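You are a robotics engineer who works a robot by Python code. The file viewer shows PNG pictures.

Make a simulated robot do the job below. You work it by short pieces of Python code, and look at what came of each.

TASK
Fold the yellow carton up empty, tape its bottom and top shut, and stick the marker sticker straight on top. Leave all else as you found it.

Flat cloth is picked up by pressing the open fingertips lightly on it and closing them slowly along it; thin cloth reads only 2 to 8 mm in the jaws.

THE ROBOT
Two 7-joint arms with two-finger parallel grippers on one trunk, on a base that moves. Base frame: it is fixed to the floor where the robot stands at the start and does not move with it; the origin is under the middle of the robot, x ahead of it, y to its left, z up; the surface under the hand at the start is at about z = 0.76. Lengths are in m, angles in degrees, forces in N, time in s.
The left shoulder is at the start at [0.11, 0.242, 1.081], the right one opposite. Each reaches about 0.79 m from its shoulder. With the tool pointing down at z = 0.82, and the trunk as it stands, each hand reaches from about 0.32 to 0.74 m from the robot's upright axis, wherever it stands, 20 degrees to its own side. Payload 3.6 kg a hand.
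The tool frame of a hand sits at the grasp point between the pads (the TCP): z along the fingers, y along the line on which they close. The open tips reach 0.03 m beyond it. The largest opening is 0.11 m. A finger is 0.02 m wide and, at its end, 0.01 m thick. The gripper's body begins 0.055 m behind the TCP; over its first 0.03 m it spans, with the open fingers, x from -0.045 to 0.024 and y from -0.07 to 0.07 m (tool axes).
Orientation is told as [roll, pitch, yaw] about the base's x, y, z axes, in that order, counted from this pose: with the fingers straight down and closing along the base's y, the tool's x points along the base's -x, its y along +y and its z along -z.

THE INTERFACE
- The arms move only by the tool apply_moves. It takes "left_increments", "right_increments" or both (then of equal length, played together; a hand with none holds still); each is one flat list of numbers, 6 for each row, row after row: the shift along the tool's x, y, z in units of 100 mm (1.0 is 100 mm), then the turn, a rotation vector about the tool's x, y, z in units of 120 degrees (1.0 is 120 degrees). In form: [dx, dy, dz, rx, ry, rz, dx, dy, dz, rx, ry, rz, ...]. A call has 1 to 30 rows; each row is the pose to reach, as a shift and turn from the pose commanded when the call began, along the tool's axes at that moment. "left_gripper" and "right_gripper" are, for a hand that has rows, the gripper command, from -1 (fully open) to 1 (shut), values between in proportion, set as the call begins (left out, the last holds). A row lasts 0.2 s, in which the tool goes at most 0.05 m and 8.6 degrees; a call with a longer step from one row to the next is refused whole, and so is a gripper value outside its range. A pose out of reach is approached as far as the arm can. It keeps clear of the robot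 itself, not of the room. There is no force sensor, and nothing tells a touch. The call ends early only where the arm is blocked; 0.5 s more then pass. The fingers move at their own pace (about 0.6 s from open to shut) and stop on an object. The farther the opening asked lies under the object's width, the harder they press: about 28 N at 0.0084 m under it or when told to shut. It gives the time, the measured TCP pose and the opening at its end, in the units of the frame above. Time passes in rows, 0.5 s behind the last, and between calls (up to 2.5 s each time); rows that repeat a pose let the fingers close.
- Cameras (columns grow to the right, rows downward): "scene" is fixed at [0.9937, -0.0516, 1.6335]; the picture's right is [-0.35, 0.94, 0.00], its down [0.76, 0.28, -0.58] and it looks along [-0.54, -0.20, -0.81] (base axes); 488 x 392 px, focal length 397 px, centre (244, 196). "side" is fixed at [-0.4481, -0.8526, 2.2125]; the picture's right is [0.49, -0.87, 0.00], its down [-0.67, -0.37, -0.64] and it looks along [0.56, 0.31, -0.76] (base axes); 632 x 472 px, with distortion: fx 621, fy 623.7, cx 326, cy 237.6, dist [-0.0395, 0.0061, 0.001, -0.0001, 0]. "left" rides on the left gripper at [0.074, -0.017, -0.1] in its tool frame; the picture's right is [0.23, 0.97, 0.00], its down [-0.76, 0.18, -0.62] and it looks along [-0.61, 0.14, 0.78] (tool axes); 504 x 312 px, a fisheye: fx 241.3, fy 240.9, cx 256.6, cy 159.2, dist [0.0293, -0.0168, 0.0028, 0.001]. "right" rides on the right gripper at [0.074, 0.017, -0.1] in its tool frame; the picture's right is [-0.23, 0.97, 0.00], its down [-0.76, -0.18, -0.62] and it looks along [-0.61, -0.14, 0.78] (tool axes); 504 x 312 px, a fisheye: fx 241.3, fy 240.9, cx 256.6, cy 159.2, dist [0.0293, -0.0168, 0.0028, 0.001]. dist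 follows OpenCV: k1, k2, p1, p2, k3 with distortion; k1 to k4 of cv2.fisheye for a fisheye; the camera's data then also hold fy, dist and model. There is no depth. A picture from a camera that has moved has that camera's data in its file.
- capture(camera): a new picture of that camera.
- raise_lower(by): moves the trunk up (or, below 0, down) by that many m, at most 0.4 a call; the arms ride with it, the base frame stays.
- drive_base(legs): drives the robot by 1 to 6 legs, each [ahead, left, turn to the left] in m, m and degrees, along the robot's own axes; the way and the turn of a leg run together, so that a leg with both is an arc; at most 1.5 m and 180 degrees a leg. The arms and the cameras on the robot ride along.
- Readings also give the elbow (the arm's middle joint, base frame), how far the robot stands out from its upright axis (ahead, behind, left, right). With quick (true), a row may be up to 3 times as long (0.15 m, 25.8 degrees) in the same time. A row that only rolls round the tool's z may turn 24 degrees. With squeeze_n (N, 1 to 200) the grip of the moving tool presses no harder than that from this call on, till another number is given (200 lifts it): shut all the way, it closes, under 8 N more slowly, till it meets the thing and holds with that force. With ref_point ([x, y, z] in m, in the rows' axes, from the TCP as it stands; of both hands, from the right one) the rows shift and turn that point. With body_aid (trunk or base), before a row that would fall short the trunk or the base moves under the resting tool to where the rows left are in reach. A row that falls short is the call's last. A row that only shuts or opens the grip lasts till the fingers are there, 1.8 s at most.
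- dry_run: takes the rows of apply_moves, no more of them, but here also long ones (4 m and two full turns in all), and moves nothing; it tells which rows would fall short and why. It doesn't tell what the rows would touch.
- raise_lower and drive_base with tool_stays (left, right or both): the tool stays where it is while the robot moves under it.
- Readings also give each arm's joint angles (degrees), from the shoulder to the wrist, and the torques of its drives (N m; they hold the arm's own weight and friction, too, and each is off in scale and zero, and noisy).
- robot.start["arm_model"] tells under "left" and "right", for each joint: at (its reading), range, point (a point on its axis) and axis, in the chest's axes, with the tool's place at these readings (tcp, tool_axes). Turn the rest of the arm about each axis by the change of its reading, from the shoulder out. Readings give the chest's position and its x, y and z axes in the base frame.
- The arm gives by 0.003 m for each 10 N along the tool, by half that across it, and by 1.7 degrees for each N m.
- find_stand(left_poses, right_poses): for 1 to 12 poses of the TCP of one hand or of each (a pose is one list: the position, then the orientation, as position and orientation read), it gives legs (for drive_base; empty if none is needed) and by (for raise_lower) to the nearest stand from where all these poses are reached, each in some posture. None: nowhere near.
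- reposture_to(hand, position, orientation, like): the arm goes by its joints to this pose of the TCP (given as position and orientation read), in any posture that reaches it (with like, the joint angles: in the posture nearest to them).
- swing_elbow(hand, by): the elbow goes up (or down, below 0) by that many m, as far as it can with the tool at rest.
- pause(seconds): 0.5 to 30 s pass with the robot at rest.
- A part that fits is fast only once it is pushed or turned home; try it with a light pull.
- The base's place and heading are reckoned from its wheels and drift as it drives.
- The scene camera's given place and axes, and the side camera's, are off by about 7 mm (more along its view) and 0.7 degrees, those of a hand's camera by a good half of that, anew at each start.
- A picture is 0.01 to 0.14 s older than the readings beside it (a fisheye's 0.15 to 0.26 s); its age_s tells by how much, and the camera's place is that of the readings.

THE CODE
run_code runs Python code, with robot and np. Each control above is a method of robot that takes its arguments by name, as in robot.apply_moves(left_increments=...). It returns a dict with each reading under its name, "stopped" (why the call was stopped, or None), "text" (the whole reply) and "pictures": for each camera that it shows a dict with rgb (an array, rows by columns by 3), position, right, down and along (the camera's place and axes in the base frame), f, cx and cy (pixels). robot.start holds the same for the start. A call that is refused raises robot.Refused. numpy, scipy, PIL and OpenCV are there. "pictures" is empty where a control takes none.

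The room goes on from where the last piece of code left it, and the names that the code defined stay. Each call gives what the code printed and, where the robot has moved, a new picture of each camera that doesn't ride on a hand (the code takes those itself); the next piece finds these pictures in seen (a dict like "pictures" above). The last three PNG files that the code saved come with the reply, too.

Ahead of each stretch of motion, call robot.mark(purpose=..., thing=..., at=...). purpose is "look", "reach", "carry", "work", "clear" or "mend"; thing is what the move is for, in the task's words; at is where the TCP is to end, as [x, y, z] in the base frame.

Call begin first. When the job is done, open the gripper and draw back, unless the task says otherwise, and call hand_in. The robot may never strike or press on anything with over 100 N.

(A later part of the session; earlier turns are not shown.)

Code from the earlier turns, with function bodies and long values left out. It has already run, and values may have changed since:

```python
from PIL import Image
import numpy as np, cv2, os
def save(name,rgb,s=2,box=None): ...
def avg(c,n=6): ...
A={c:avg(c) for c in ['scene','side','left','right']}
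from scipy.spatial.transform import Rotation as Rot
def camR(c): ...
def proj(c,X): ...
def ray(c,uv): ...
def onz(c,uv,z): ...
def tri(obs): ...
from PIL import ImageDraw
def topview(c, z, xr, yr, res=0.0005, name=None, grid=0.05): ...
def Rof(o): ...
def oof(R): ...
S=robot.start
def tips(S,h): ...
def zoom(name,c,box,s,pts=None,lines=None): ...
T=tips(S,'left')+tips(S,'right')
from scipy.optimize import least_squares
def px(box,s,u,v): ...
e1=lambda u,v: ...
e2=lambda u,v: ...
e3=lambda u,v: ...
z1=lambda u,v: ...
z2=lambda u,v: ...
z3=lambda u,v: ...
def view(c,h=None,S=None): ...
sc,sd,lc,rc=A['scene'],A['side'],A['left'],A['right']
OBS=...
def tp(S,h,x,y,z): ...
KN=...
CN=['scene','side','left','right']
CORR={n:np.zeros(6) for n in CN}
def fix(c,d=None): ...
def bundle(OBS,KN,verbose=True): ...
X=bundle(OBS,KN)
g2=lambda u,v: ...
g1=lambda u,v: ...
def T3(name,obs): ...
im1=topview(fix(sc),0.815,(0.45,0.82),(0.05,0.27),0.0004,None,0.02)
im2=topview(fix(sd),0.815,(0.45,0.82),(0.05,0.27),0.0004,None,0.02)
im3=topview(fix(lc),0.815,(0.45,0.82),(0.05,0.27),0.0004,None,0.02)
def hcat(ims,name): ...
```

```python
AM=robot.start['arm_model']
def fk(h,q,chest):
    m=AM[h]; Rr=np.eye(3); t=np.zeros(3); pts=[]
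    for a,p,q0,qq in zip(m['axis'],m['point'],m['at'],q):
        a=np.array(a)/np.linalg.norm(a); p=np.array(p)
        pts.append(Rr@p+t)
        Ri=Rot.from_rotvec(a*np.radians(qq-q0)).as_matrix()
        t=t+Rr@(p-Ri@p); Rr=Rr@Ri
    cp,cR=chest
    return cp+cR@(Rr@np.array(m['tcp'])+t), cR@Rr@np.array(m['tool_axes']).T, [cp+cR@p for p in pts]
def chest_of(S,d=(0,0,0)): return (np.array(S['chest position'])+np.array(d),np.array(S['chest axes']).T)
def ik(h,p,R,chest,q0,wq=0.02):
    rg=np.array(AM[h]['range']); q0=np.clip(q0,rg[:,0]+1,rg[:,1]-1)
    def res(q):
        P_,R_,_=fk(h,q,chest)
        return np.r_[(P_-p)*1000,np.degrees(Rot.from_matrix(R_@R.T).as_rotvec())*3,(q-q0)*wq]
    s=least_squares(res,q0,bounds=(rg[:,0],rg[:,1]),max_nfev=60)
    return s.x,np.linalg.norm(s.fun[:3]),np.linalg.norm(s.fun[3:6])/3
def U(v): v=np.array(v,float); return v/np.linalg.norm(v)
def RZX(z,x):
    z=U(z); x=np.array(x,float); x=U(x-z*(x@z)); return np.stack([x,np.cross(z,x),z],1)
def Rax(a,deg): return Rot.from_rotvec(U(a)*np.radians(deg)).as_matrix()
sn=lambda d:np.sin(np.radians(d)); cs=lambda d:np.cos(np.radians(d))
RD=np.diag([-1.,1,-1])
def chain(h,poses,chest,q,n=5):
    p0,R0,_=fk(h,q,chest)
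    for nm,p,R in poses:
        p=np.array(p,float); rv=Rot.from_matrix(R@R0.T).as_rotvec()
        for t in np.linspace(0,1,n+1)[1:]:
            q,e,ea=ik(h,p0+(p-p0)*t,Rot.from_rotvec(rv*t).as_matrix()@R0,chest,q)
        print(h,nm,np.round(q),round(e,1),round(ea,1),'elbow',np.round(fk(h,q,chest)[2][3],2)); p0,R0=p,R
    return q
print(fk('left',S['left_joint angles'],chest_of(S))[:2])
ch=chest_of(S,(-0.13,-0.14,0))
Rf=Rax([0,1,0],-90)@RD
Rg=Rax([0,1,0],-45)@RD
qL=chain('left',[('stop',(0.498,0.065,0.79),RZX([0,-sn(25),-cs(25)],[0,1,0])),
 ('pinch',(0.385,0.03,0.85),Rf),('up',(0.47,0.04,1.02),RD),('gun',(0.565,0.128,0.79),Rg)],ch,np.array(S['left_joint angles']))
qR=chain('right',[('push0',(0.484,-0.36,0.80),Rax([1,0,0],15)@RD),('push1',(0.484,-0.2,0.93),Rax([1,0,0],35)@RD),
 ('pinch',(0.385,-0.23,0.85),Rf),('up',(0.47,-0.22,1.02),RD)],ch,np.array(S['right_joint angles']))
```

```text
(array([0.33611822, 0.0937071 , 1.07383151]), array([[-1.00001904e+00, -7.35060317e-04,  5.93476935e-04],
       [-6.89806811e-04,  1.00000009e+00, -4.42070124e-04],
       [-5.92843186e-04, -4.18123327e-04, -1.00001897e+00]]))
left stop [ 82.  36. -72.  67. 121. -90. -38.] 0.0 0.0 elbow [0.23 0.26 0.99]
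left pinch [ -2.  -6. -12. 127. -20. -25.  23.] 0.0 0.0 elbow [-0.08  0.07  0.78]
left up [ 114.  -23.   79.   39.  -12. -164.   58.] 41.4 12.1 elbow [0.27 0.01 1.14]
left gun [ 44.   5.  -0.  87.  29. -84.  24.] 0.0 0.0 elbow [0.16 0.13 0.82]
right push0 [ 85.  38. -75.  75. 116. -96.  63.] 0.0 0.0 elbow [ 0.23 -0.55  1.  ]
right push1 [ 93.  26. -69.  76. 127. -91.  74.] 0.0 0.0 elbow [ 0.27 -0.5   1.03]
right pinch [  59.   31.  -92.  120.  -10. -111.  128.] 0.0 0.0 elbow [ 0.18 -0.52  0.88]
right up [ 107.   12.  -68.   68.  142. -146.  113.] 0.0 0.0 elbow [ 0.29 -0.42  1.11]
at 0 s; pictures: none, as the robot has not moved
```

```python
from scipy.spatial.transform import Slerp
from scipy.interpolate import PchipInterpolator
ST={'S':robot.start}
CMD={}
def sync(S=None,hands=('left','right')):
    S=S or ST['S']
    for h in hands: CMD[h]=(np.array(S[h+'_position'],float),Rof(S[h+'_orientation']))
sync()
def show(S=None,q=True):
    S=S or ST['S']
    print('t',S['time'],'stopped:',S['stopped'])
    for h in ('left','right'):
        p=np.array(S[h+'_position']); e=(p-CMD[h][0])*1000
        ea=np.degrees(Rot.from_matrix(Rof(S[h+'_orientation'])@CMD[h][1].T).as_rotvec())
        print(' ',h,p,S[h+'_orientation'],'w',S[h+'_width'],'err mm',np.round(e,1),'deg',np.round(ea,1))
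        if q: print('     q',S[h+'_joint angles'],'tau',S[h+'_joint torques'],'elbow',S[h+'_elbow'])
def ang(R1,R2): return np.degrees(np.linalg.norm(Rot.from_matrix(R1@R2.T).as_rotvec()))
def plan(W,v=0.15,w=35,ease=True):
    # W: dict hand -> list of waypoints (p,R), equal length; smooth path through them, sampled each 0.2 s
    K={h:[CMD[h]]+[(np.array(p,float),R) for p,R in W[h]] for h in W}
    n=len(next(iter(K.values()))); vs=np.broadcast_to(v,n-1)
    dt=[max(1e-3,max(max(np.linalg.norm(K[h][i+1][0]-K[h][i][0])/vs[i],ang(K[h][i+1][1],K[h][i][1])/w) for h in K)) for i in range(n-1)]
    t=np.r_[0,np.cumsum(dt)]
    N=max(1,int(np.ceil(t[-1]/0.2)))
    while True:
        wts=np.ones(N+(1 if ease and N>=3 else 0))
        if ease and N>=3: wts[0]=wts[-1]=0.5
        ts=np.minimum(np.cumsum(wts)/wts.sum()*t[-1],t[-1]); out={}; ok=True
        for h in K:
            Pp=PchipInterpolator(t,np.array([k[0] for k in K[h]]))(ts)
            Rs=Slerp(t,Rot.from_matrix(np.array([k[1] for k in K[h]])))(ts).as_matrix()
            out[h]=list(zip(Pp,Rs)); seq=[CMD[h]]+out[h]
            for a,b in zip(seq,seq[1:]):
                if np.linalg.norm(a[0]-b[0])>0.049 or ang(a[1],b[1])>8.4: ok=False
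        if ok: return out
        N+=1
def rows(h,poses,base=None):
    p0,R0=base or CMD[h]; o=[]
    for p,R in poses:
        o+=list(R0.T@(np.array(p)-p0)/0.1)+list(np.degrees(Rot.from_matrix(R0.T@R).as_rotvec())/120)
    return [float(x) for x in o]
def gw(w): return float(np.clip(1-2*w/0.11,-1,1))
def play(out,lw=None,rw=None,verbose=True,**kw):
    N=len(next(iter(out.values()))); k=int(np.ceil(N/30)); per=int(np.ceil(N/k))
    for i in range(0,N,per):
        a=dict(kw)
        for h in out: a[h+'_increments']=rows(h,out[h][i:i+per])
        if i==0 and lw is not None: a['left_gripper']=gw(lw)
        if i==0 and rw is not None: a['right_gripper']=gw(rw)
        S=robot.apply_moves(**a); ST['S']=S
        for h in out: CMD[h]=out[h][i:i+per][-1]
        if S['stopped']:
            print('STOPPED',S['text']); sync(S,list(out)); return S
    if verbose: show(S)
    return S
def mv(left=None,right=None,lw=None,rw=None,v=0.15,w=35,ease=True,verbose=True,**kw):
    W={}
    if left is not None: W['left']=left
    if right is not None: W['right']=right
    return play(plan(W,v,w,ease),lw,rw,verbose,**kw)
def dry(left=None,right=None):
    a={}
    if left is not None: a['left_increments']=rows('left',left)
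    if right is not None: a['right_increments']=rows('right',right)
    r=robot.dry_run(**a); print(r['text']); return r
def cam(c,n=3):
    d=avg(c,n); d['name']=c; return d
def mark(p,t,at): robot.mark(purpose=p,thing=t,at=[float(x) for x in at])
mark('reach','yellow carton',[0.22,-0.35,0.946])
S=robot.drive_base(legs=[[-0.125,-0.14,0]]); ST['S']=S; sync(); print(S['text'])
B={c:cam(c) for c in CN}
pts=np.array([X[k] for k in X])
T=tips(S,'left')+tips(S,'right')
zoom('z1.png',fix(B['left']),(0,0,504,312),3,pts)
zoom('z2.png',fix(B['right']),(0,0,504,312),3,pts)
zoom('z3.png',fix(B['scene']),(160,20,440,170),5,T)
```

```text
time: 2.2
left_position: [0.2123, -0.0413, 1.0739]
left_orientation: [0.0, 0.1, 0.5]
left_width: 0.1099
left_joint angles: [147.6, 32.1, -93.9, 125.9, 162.8, -102.6, 122.7]
left_joint torques: [8.82, 0.12, 4.82, -4.24, 0.07, 0.02, 0.03]
left_elbow: [0.1909, 0.249, 1.2723]
right_position: [0.2337, -0.3453, 0.945]
right_orientation: [0.0, 0.0, 0.4]
right_width: 0.11
right_joint angles: [112.8, 58.6, -85.1, 142.1, 140.2, -115.1, 122.3]
right_joint torques: [9.76, -0.97, 5.45, -1.45, 0.08, -0.05, 0.06]
right_elbow: [0.1778, -0.6284, 1.112]
trunk travel left (down, up): [-0.199, 0.564]
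robot x, y, heading: [-0.125, -0.1368, 0.5]
stands out: [0.413, 0.318, 0.443, 0.556]
chest position: [-0.0309, -0.1372, 1.0852]
chest axes: [[0.9673, 0.0083, -0.2534], [-0.0086, 1.0, -0.0001], [0.2534, 0.0023, 0.9674]]
at 2 s; pictures: scene, side, z1.png, z2.png, z3.png
```

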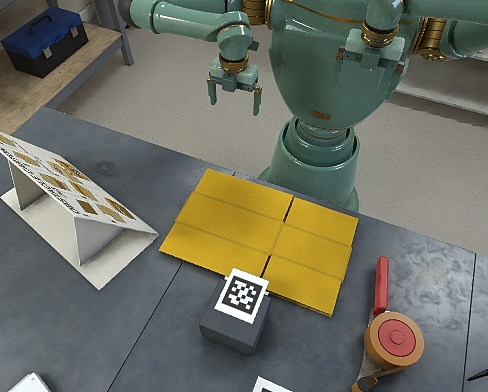

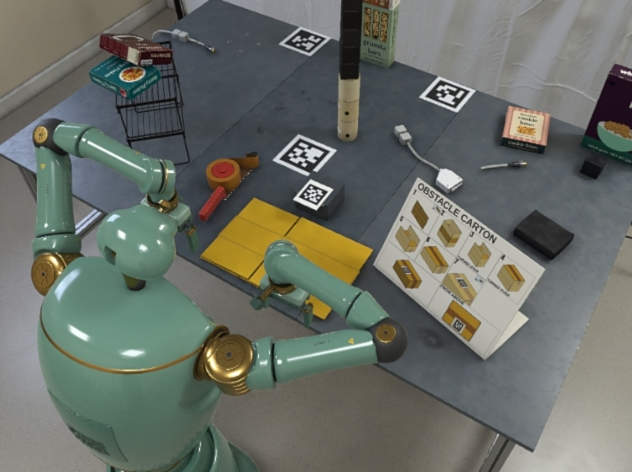

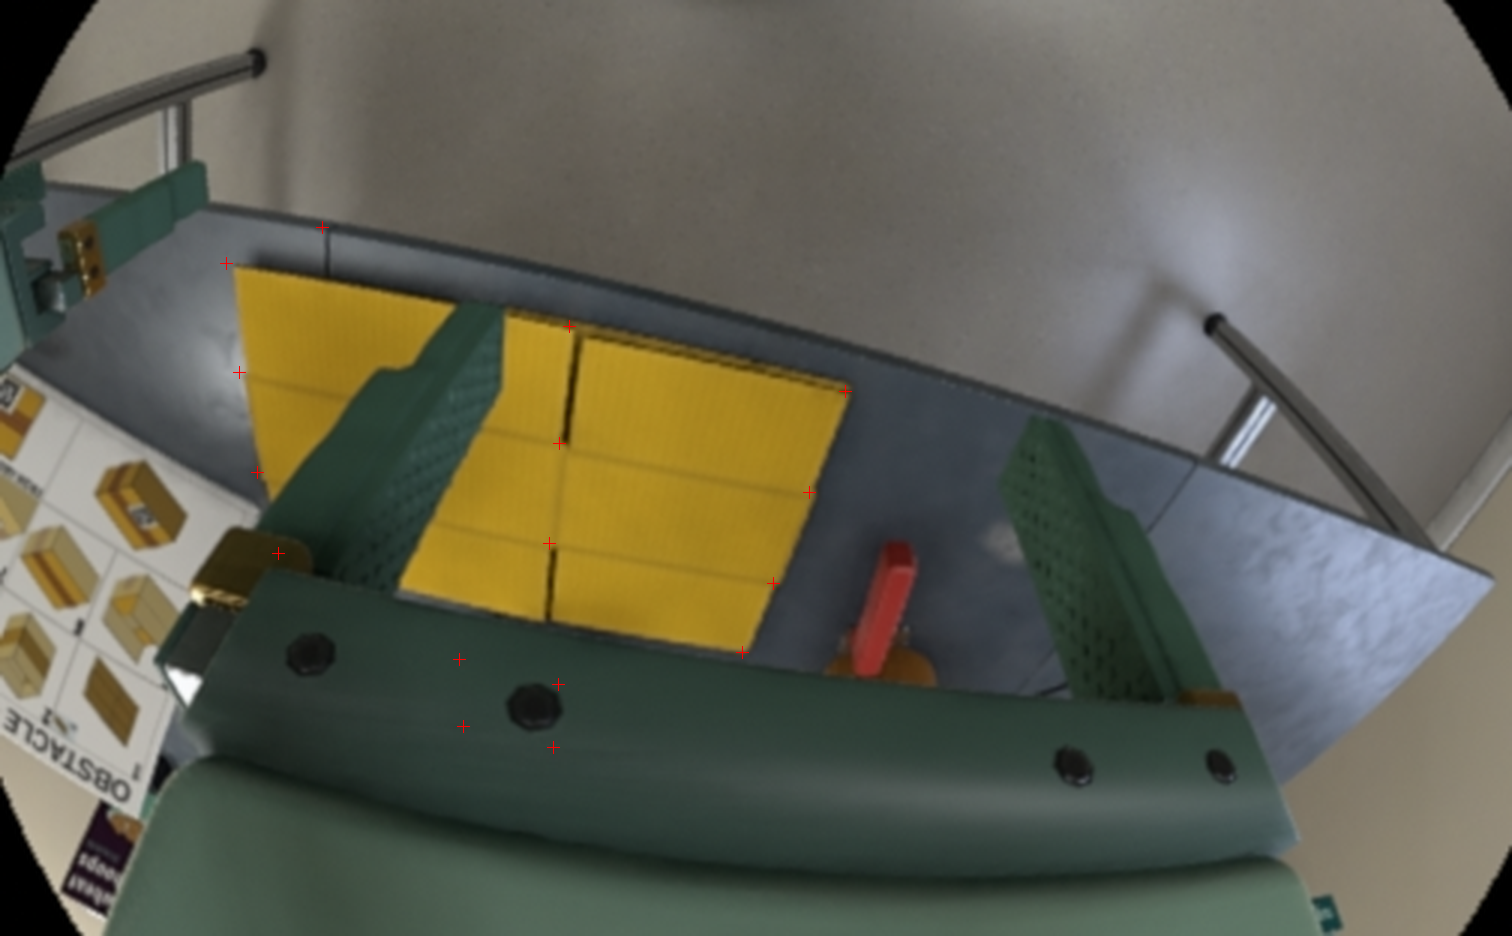

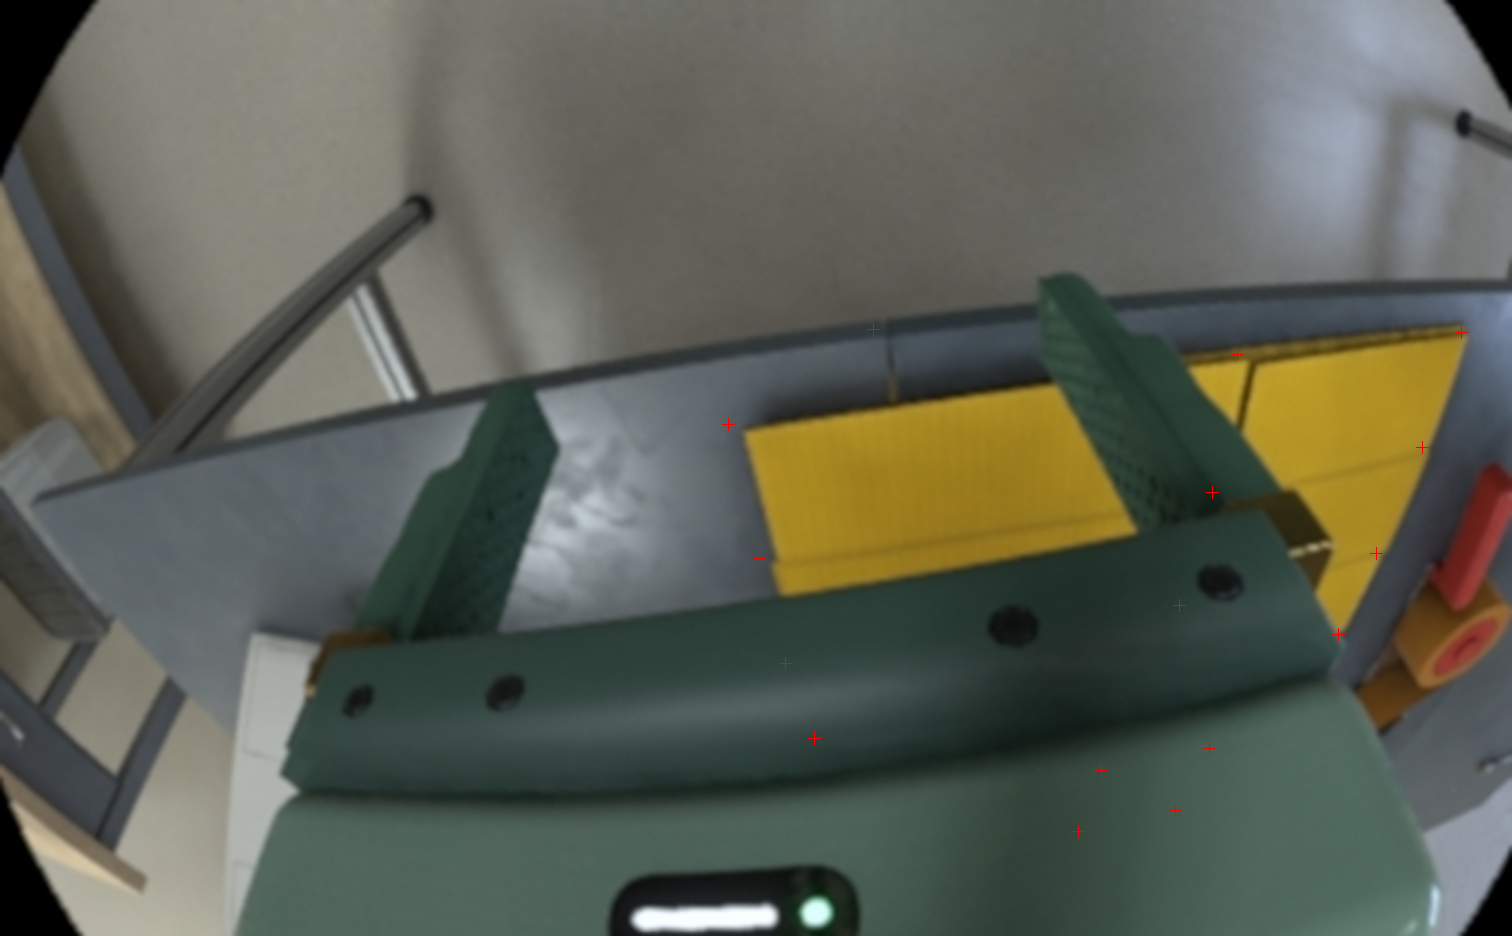

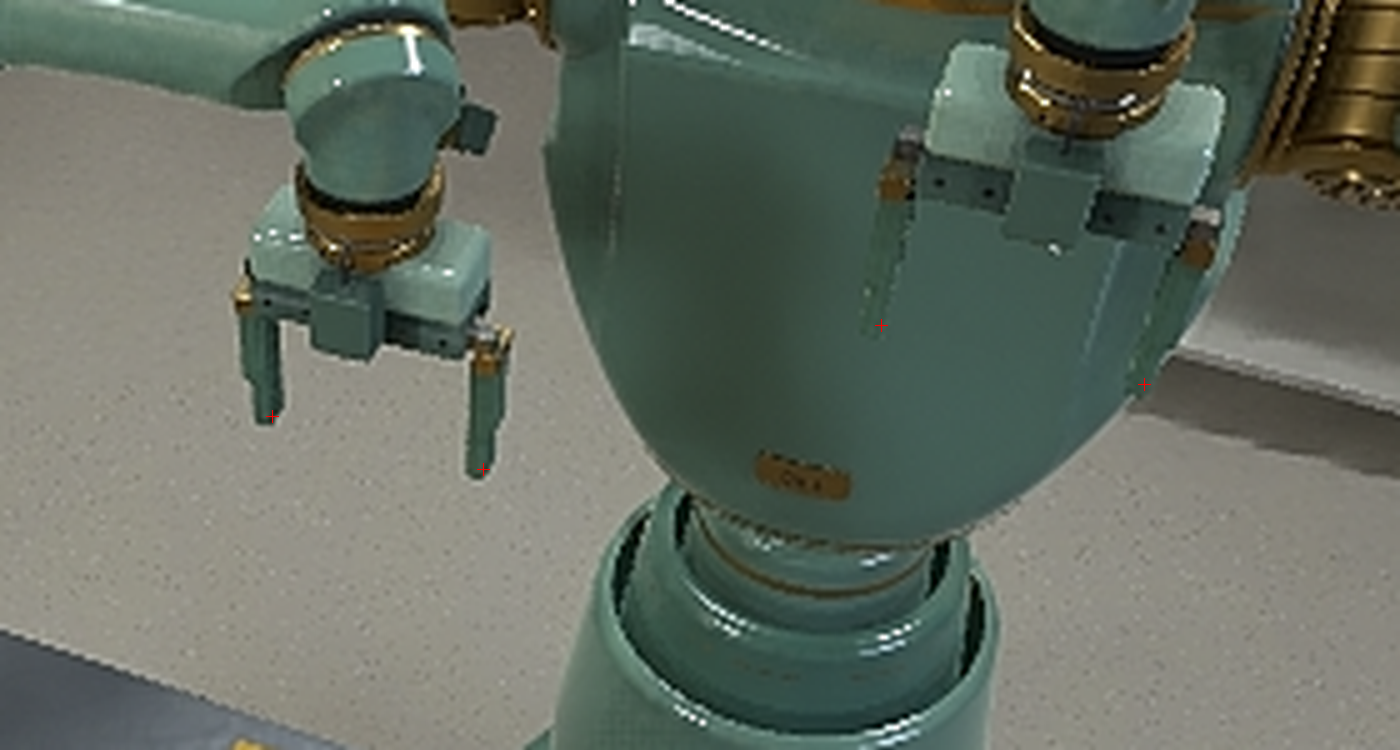

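```python
ZT=0.757
Y0=Rax([0,0,1],-1.9)
RLs=Y0@RZX([0,-sn(25),-cs(25)],[0,1,0])
RRp=Y0@Rax([1,0,0],12)@RD
def at(pt,R,off): return np.array(pt,float)-R@np.array(off,float)
pL=at([0.499,0.049+0.020,ZT+0.04],RLs,[0.01,0,0.03])
pR=at([0.485,-0.394-0.012,ZT+0.04],RRp,[0,-0.055,0.03])
print(pL,pR)
dry([(pL,RLs)],[(pR,RRp)])
mark('reach','yellow carton',pR)
mv([(pL,RLs)],[(pR,RRp)],lw=0.06,rw=0.11,v=0.18,w=38)
C={c:cam(c) for c in CN}
T=tips(ST['S'],'left')+tips(ST['S'],'right')
zoom('z1.png',fix(C['left']),(0,0,504,312),3,pts)
zoom('z2.png',fix(C['right']),(0,0,504,312),3,pts)
zoom('z3.png',fix(C['scene']),(130,130,400,340),6,T)
```

```text
[0.49911987 0.07261348 0.82841542] [ 0.48657689 -0.35846538  0.83777957]
every row is in reach
t 6.2 stopped: None
  left [0.4998 0.0724 0.8282] [0.0, -25.1, -91.5] w 0.0605 err mm [ 0.7 -0.2 -0.2] deg [-0.1  0.   0.4]
     q [83.8, 36.7, -68.0, 70.7, 123.2, -97.4, -33.4] tau [16.13, 1.39, 6.28, 2.11, 0.35, 0.27, 0.12] elbow [0.2391, 0.2737, 0.9937]
  right [ 0.4869 -0.3588  0.8375] [11.9, 0.3, -1.6] w 0.11 err mm [ 0.3 -0.3 -0.3] deg [-0.1  0.3  0.3]
     q [89.9, 40.0, -76.4, 79.6, 118.8, -101.4, 71.3] tau [16.55, 1.11, 7.11, 0.93, 0.19, 0.11, 0.05] elbow [0.2438, -0.5551, 1.0223]
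at 6 s; pictures: scene, side, z1.png, z2.png, z3.png
```

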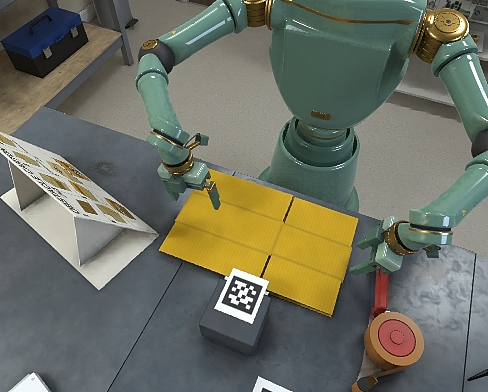

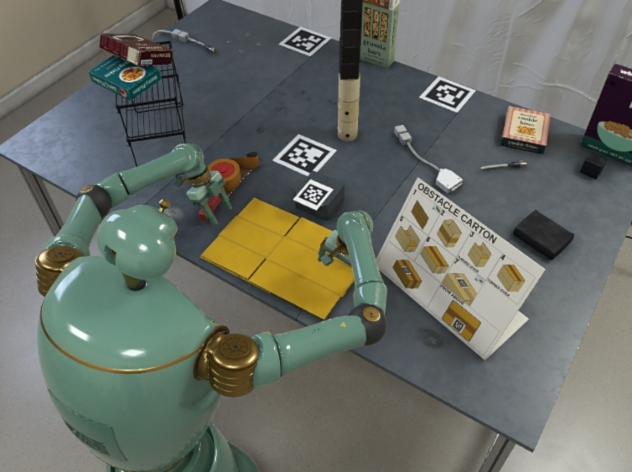

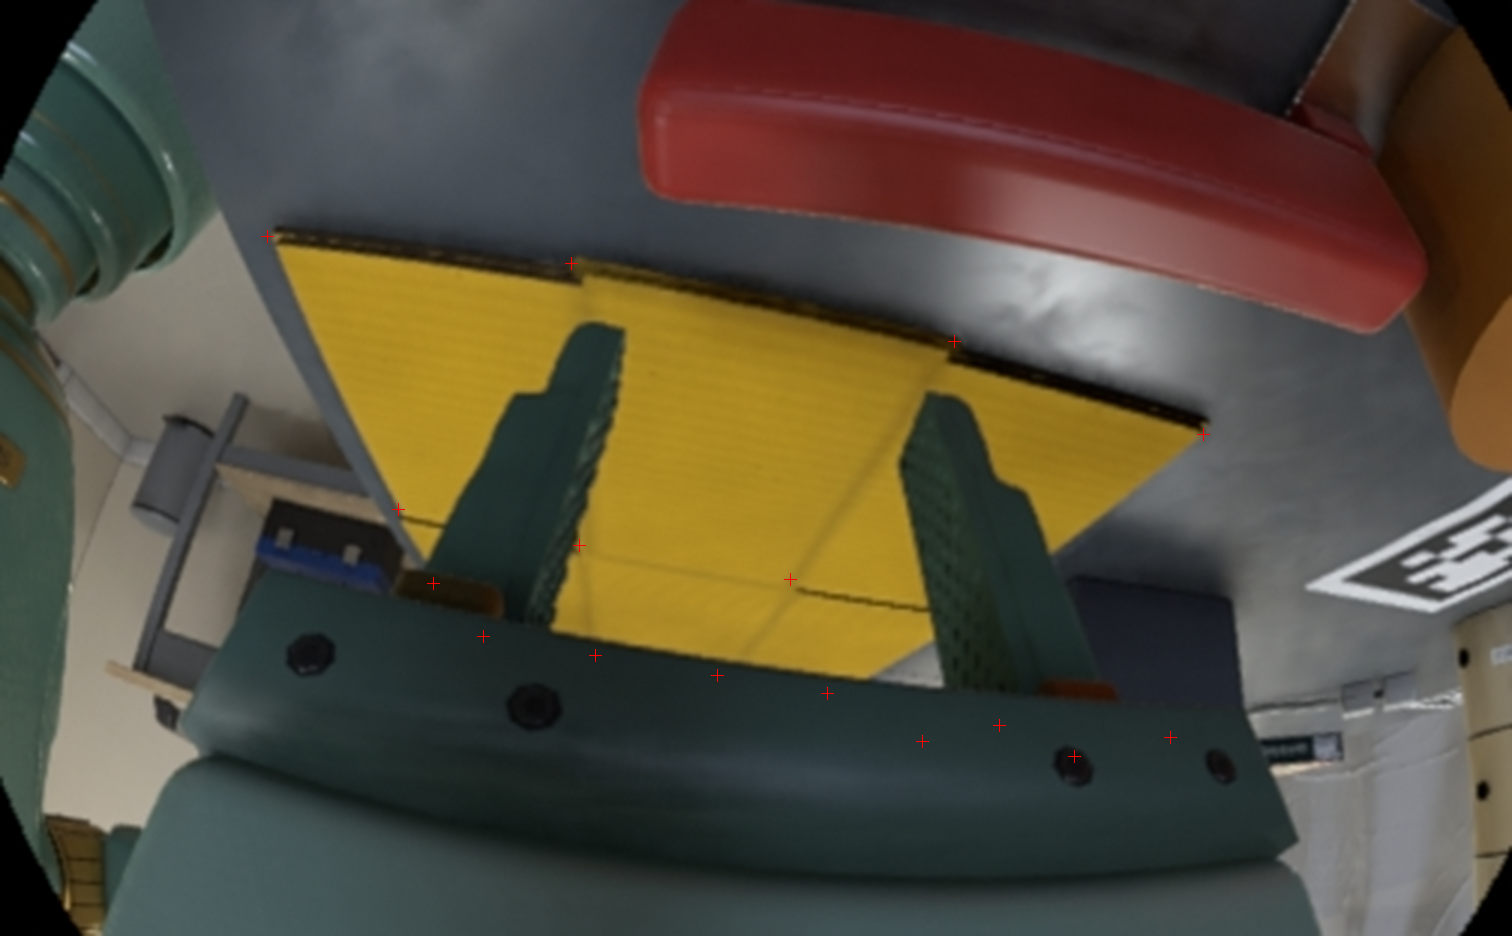

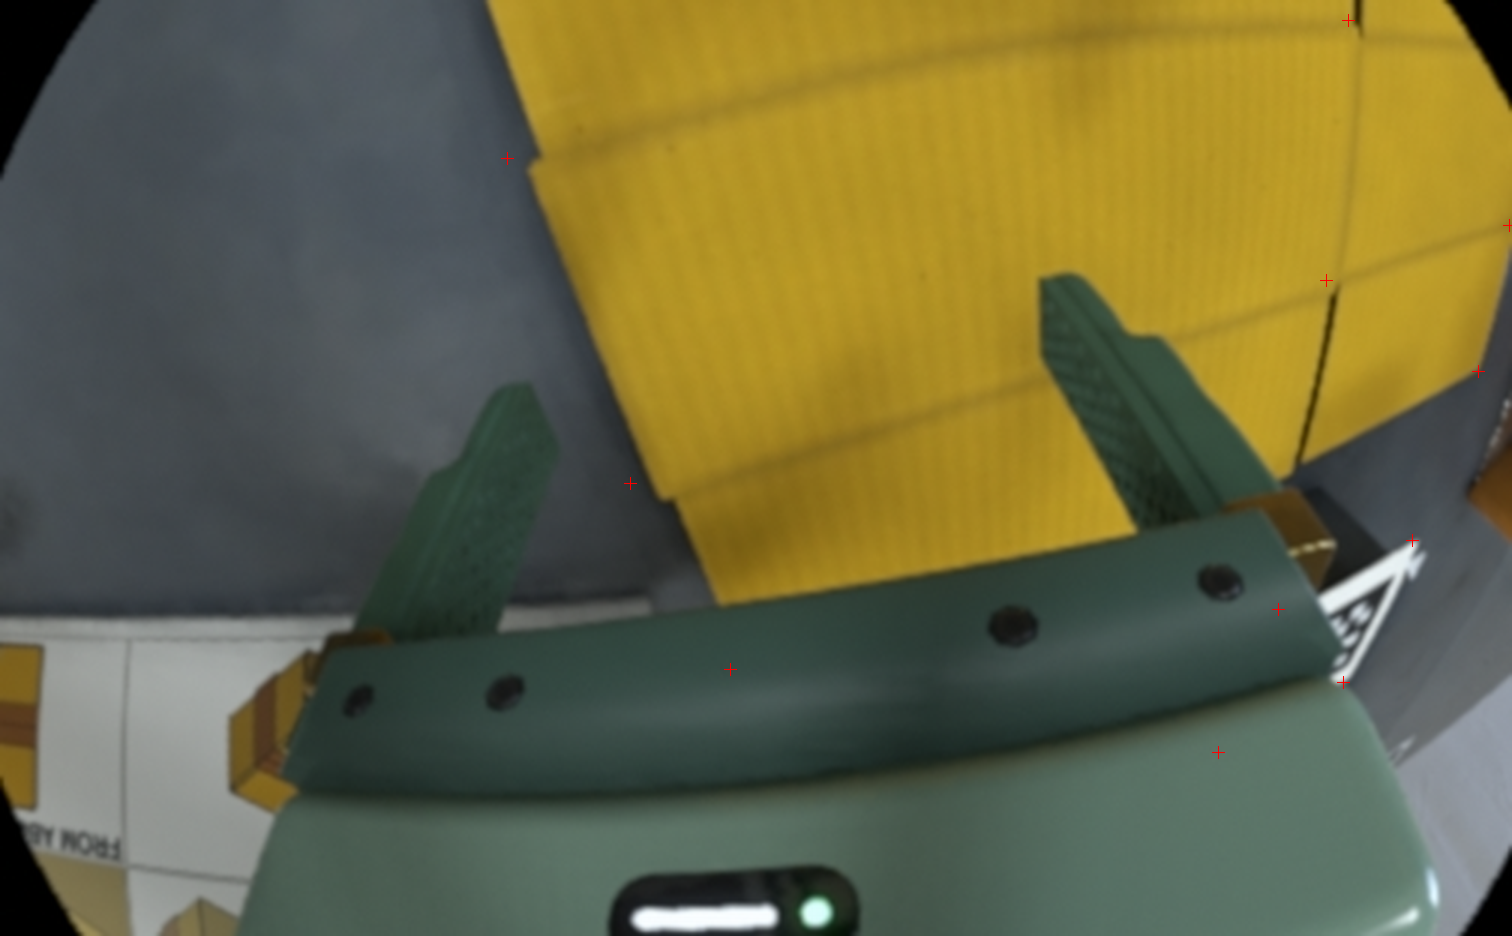

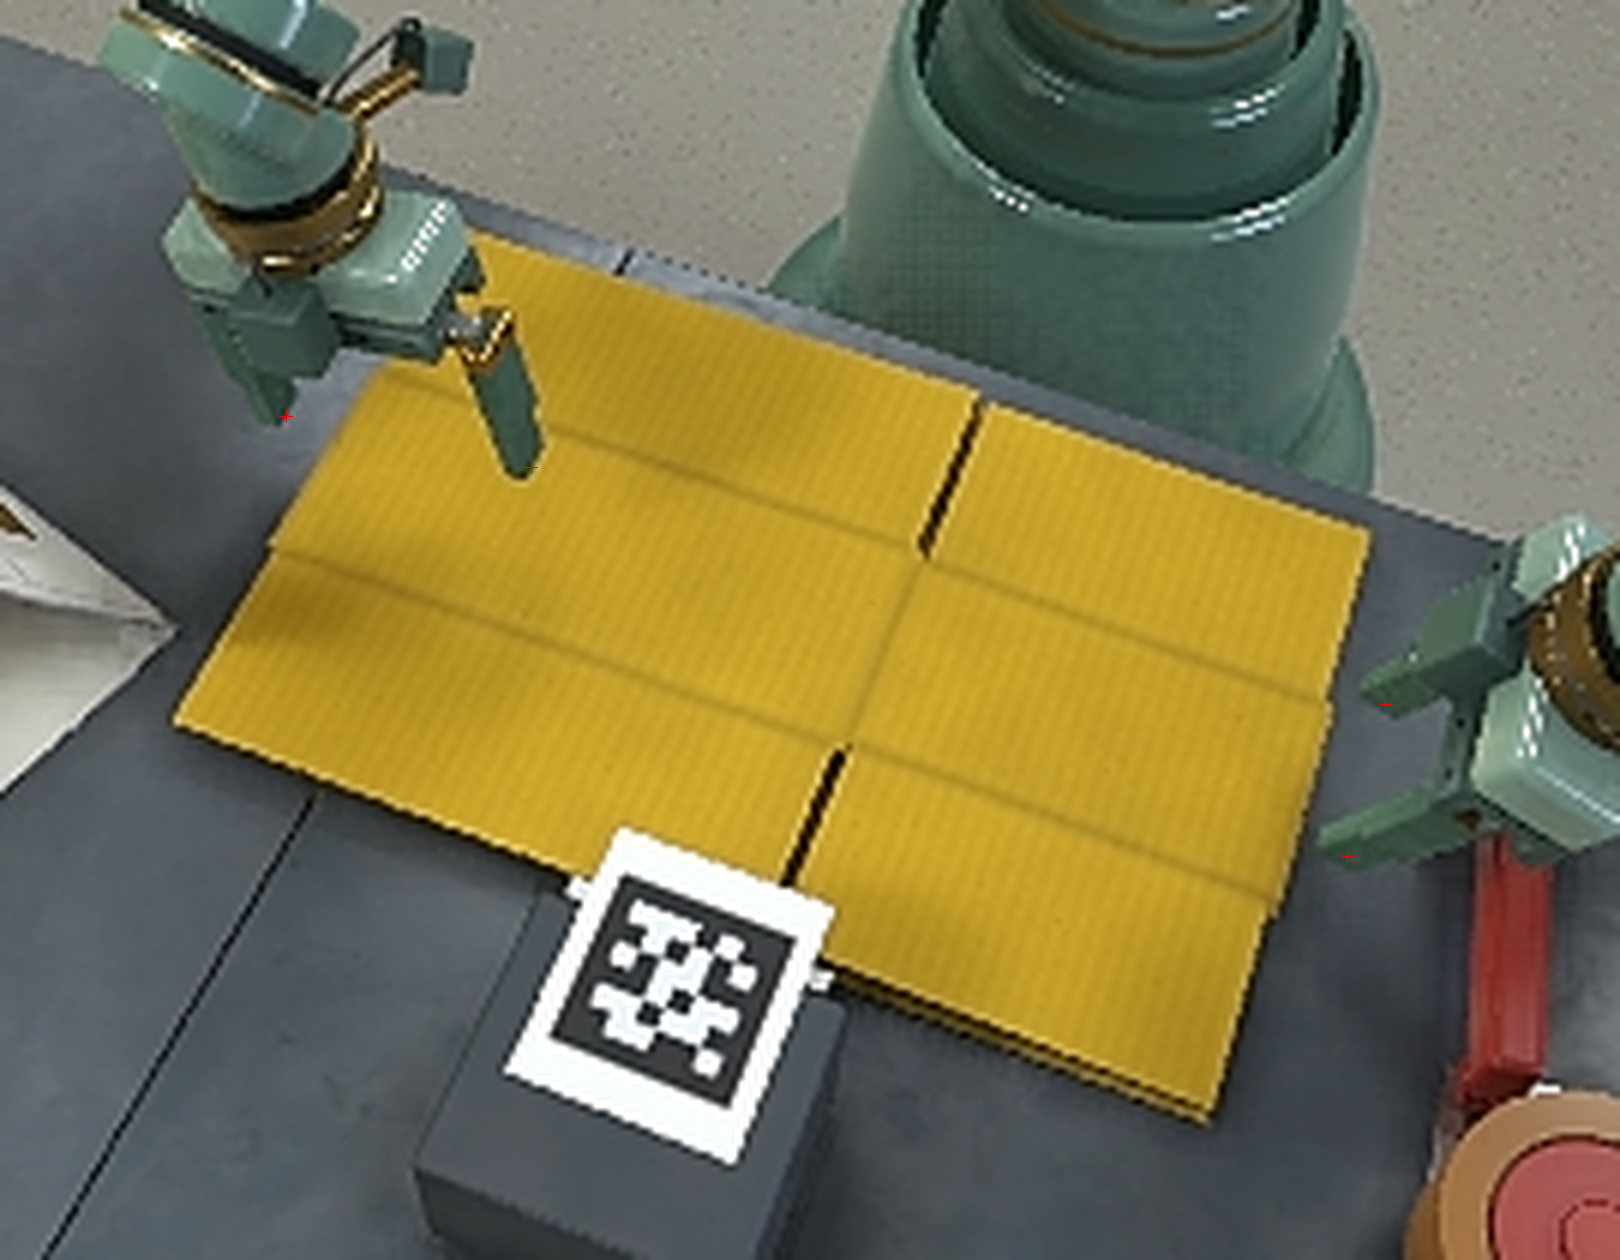

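```python
lc['old']=True; rc['old']=True
DR=np.zeros(3)
def drift(X,d): return Rax([0,0,1],np.degrees(d[2]))@np.array(X)+np.array([d[0],d[1],0])
def fix(c,d=None,dr=None):
    d=CORR[c['name']] if d is None else d
    R=camR(c); o=dict(c); o['position']=c['position']+d[:3]@R
    R2=Rot.from_rotvec(d[3:]).as_matrix().T@R
    if c.get('old'):
        dr=DR if dr is None else dr
        o['position']=drift(o['position'],dr); R2=R2@Rax([0,0,1],np.degrees(dr[2])).T
    o['right'],o['down'],o['along']=R2; return o
def add(c,f,d):
    for k,u in d.items(): OBS.setdefault(k,[]).append((c,f(*u)))
add(B['left'],z3,dict(Bnr=(234,267),Bns=(574,331),Anl=(848,393),h2n=(565,443),h2f=(553,549),h1n=(814,494),h1f=(778,585),h3n=(245,375),Afl=(748,654),seam=(327,232)))
add(B['right'],z3,dict(Bnr=(745,432),Bns=(1248,362),Anl=(1467,338),h3n=(774,564),seam=(888,334),h1n=(1430,450),h1f=(1382,557)))
add(C['left'],z3,dict(Anl=(275,241),h1n=(580,272),h1f=(951,349),Afl=(1205,428),h2n=(583,553),h2f=(797,589),Bns=(403,518)))
add(C['right'],z3,dict(h3n=(527,168),h3f=(663,501),h2n=(1360,33),h2f=(1337,290),Afl=(1479,374),Snl=(1419,543)))
KN=[(c,u,x,True) for c,u,x in KN]
S=ST['S']; f=lambda u,v:px((130,130),6,u,v)
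KN+=[(sc,f(275,425),tp(S,'right',-.01,-.059,.03),False),(sc,f(518,479),tp(S,'right',-.01,.059,.03),False),
(sc,f(1362,686),tp(S,'left',-.01,-.034,.03),False),(sc,f(1320,838),tp(S,'left',-.01,.034,.03),False),
(C['left'],z3(625,329),tp(S,'left',.01,-.0302,.03),False),(C['left'],z3(927,392),tp(S,'left',.01,.0302,.03),False),(C['left'],z3(899,463),tp(S,'left',-.01,.0302,.03),False)]
def bundle(OBS,KN,verbose=True):
    global DR
    names=list(OBS); X0=np.array([tri([(fix(c),u) for c,u in OBS[n]])[0] for n in names])
    def res(v):
        D={n:v[6*i:6*i+6] for i,n in enumerate(CN)}; dr=v[24:27]; X=v[27:].reshape(-1,3); r=[]; F={}
        def ff(c):
            if id(c) not in F: F[id(c)]=fix(c,D[c['name']],dr)
            return F[id(c)]
        for n,x in zip(names,X):
            for c,u in OBS[n]: r+=list((proj(ff(c),x)[0]-u)/(0.5 if c['name'] in('scene','side') else 0.9))
        for c,u,x,old in KN: r+=list((proj(ff(c),drift(x,dr) if old else x)[0]-u)/(0.7 if c['name'] in('scene','side') else 1.2))
        for n in CN:
            k=1 if n in('scene','side') else 0.55
            r+=list(D[n][:3]/(np.array([.007,.007,.012])*k))+list(D[n][3:]/(np.radians(.7)*k))
        r+=list(dr/np.array([.01,.01,.01]))
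        return np.array(r)
    s=least_squares(res,np.r_[np.concatenate([CORR[n] for n in CN]),DR,X0.ravel()],loss='soft_l1',x_scale=0.01,max_nfev=30)
    for i,n in enumerate(CN): CORR[n]=s.x[6*i:6*i+6]
    DR=s.x[24:27]; X=dict(zip(names,s.x[27:].reshape(-1,3)))
    if verbose:
        print('drift',DR)
        for n in CN: print(n,np.round(CORR[n][:3]*1000,1),np.round(np.degrees(CORR[n][3:]),2))
        for n in names: print(n,np.round(X[n],4),[round(float(np.linalg.norm(proj(fix(c),X[n])[0]-u)),1) for c,u in OBS[n]])
        print([np.round(proj(fix(c),drift(x,DR) if o else x)[0]-u,1).tolist() for c,u,x,o in KN])
    return X
X=bundle(OBS,KN)
zoom('z1.png',fix(C['left']),(70,50,430,170),4.5)
```

```text
drift [0.00278774 0.00140687 0.00532599]
scene [9.8 1.5 1.7] [ 0.71  0.17 -0.1 ]
side [-7.1 -1.2  1.5] [-0.12 -0.29 -0.07]
left [ 3.  -7.3  4.3] [ 0.2  -0.58 -0.07]
right [-0.4  1.4 -3.4] [-0.43 -0.32 -0.4 ]
Bnr [ 0.3461 -0.3863  0.7729] [0.2, 0.9, 0.2, 0.5, 1.0, 1.4]
Bns [ 0.3533 -0.1329  0.7727] [0.6, 0.2, 0.4, 0.6, 0.7, 1.0]
Anl [0.3623 0.0456 0.7666] [0.4, 0.2, 1.0, 0.2, 0.9, 0.6, 0.3]
h2n [ 0.4436 -0.1322  0.7732] [0.7, 0.7, 0.3, 0.4, 1.8, 1.4, 1.4]
h2f [ 0.543  -0.1358  0.7735] [0.3, 1.3, 0.3, 0.8, 0.2]
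h1n [0.4507 0.0461 0.7653] [0.2, 0.2, 1.4, 0.3, 0.9, 1.1, 0.7]
h1f [0.5473 0.0435 0.7657] [0.8, 0.7, 1.1, 0.3, 0.3, 0.6, 1.6]
h3n [ 0.4367 -0.3926  0.7705] [0.5, 0.6, 0.4, 0.7, 1.5, 0.3]
h3f [ 0.5375 -0.395   0.7738] [0.3, 2.7, 0.5, 1.0]
Bfr [ 0.6268 -0.394   0.7747] [0.1, 0.5, 0.2]
Afl [0.6348 0.0377 0.7675] [0.2, 1.6, 1.0, 0.9, 1.4]
seam [ 0.3188 -0.3132  0.7569] [0.4, 0.3, 0.6, 0.5, 0.6, 1.5]
Snr [ 0.6341 -0.1954  0.8331] [0.0, 0.1]
Snl [ 0.6378 -0.1118  0.8344] [0.3, 0.6, 0.1]
Sfl [ 0.7384 -0.1146  0.8374] [0.2, 0.3]
Sfr [ 0.7346 -0.1995  0.8373] [0.2, 0.3]
[[0.3, -1.0], [1.5, 0.9], [-0.3, -0.2], [0.3, 2.6], [0.6, 0.9], [0.6, 2.0], [0.0, 0.9], [-1.6, 1.9], [0.1, 0.5], [-0.4, -0.1], [1.5, -0.0], [-0.2, 0.5], [-0.8, 0.2], [1.1, -0.1], [-0.4, 0.7], [-0.6, 0.4], [-0.2, 0.8], [0.4, -0.1], [0.7, -2.1], [0.0, -3.0], [-0.9, -0.9]]
at 6 s; pictures: z1.png
```

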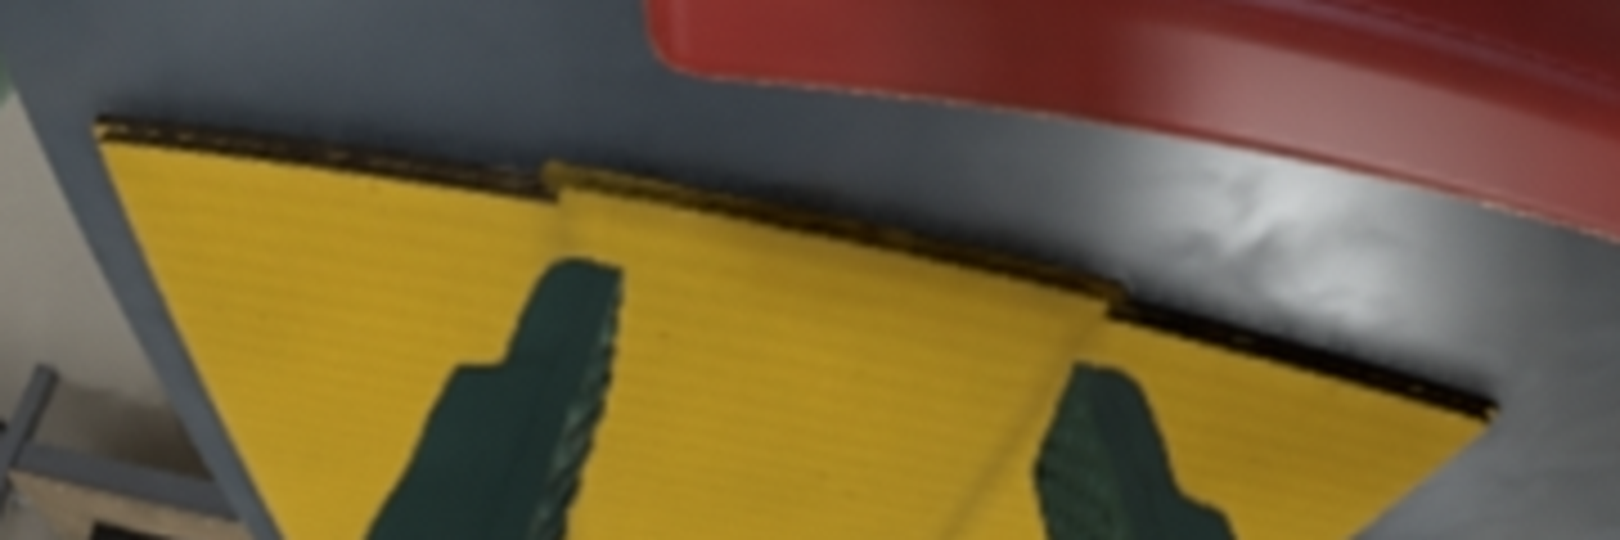

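```python
ZT=0.759
pL=at([0.500,0.0635,ZT],RLs,[0.01,0,0.03])
pR=at([0.487,-0.399,ZT+0.0035],RRp,[0,-0.055,0.03])
mark('reach','yellow carton',pR)
mv([(pL,RLs)],[(pR,RRp)],v=0.05)
D={c:cam(c) for c in ['left','right']}
zoom('z1.png',fix(D['left']),(60,20,440,240),4,pts)
zoom('z2.png',fix(D['right']),(60,20,440,240),4,pts)
```

```text
t 7.6 stopped: None
  left [0.4985 0.0681 0.7906] [0.0, -25.1, -91.7] w 0.0605 err mm [-1.6  1.   0.2] deg [-0.1  0.   0.2]
     q [80.0, 34.8, -67.5, 67.8, 119.4, -93.6, -37.5] tau [14.6, 2.13, 5.66, 1.57, 0.2, 0.05, 0.02] elbow [0.2346, 0.2614, 0.9817]
  right [ 0.4868 -0.3513  0.8041] [11.9, 0.3, -1.6] w 0.11 err mm [-1.8  0.2  0.8] deg [-0.1  0.3  0.3]
     q [86.2, 38.2, -76.5, 77.7, 114.5, -97.5, 68.9] tau [16.49, 1.67, 6.9, 1.48, 0.12, 0.17, 0.02] elbow [0.2424, -0.5475, 1.0014]
at 8 s; pictures: scene, side, z1.png, z2.png
```

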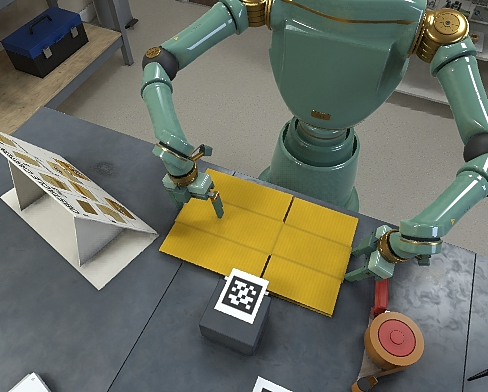

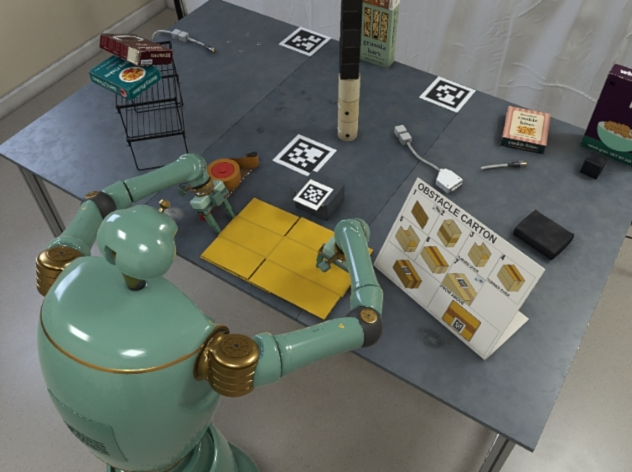

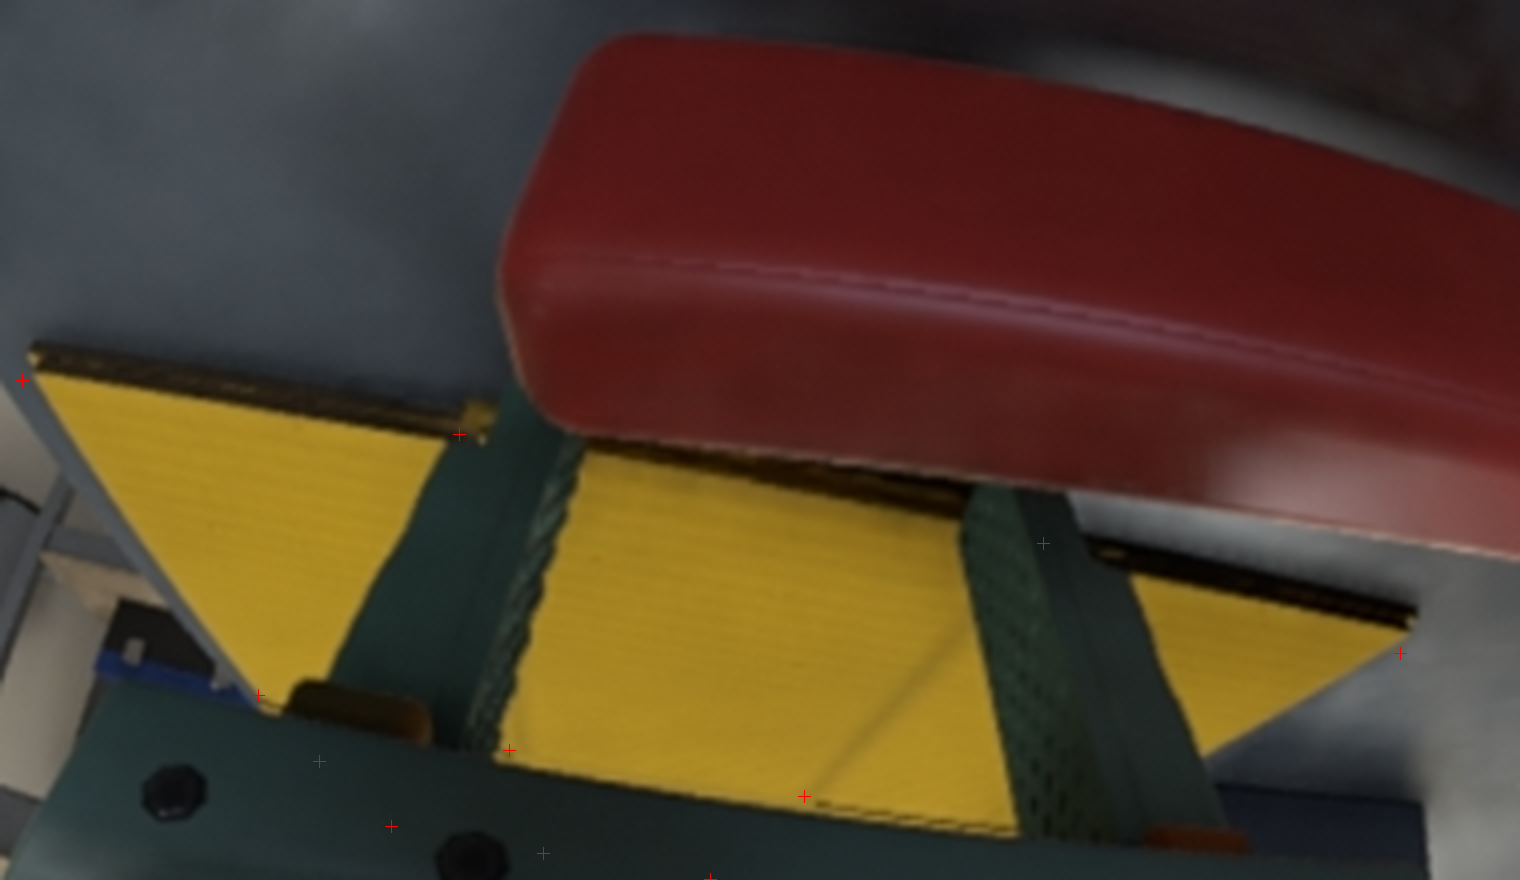

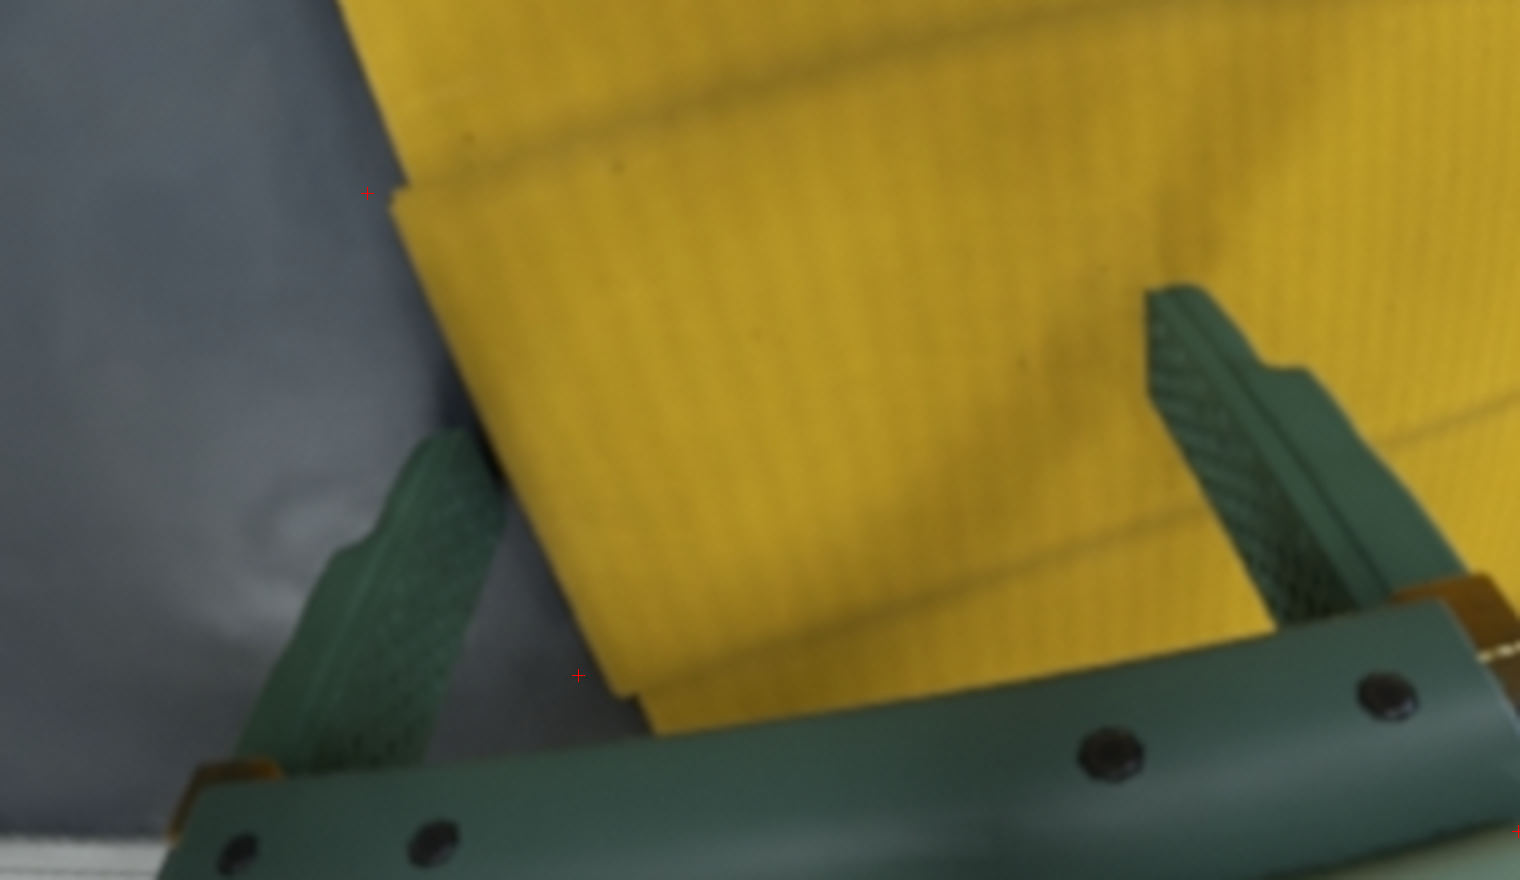

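```python
mark('work','yellow carton',pR+Y0@np.array([0,0.011,0]))
mv(right=[(pR+Y0@np.array([0,0.011,0]),RRp)],v=0.03)
D={c:cam(c) for c in ['left','right']}
pts=np.array([X[k] for k in X])
zoom('z1.png',fix(D['left']),(60,20,440,240),4,pts)
zoom('z2.png',fix(D['right']),(60,20,440,240),4,pts)
```

```text
t 8.5 stopped: None
  left [0.499  0.0689 0.7916] [0.0, -25.1, -91.7] w 0.0605 err mm [-1.1  1.8  1.2] deg [-0.1  0.   0.2]
     q [80.0, 34.9, -67.5, 67.9, 119.4, -93.6, -37.5] tau [14.73, 1.98, 5.41, 2.18, 0.44, 0.15, 0.08] elbow [0.2346, 0.2614, 0.9817]
  right [ 0.4867 -0.3411  0.8037] [11.8, 0.3, -1.6] w 0.11 err mm [-2.2 -0.6  0.4] deg [-0.2  0.3  0.3]
     q [86.4, 36.9, -76.8, 77.7, 114.0, -97.4, 70.2] tau [17.29, 0.53, 7.33, 2.12, 0.49, 0.5, 0.06] elbow [0.2473, -0.542, 1.0025]
at 8 s; pictures: scene, side, z1.png, z2.png
```

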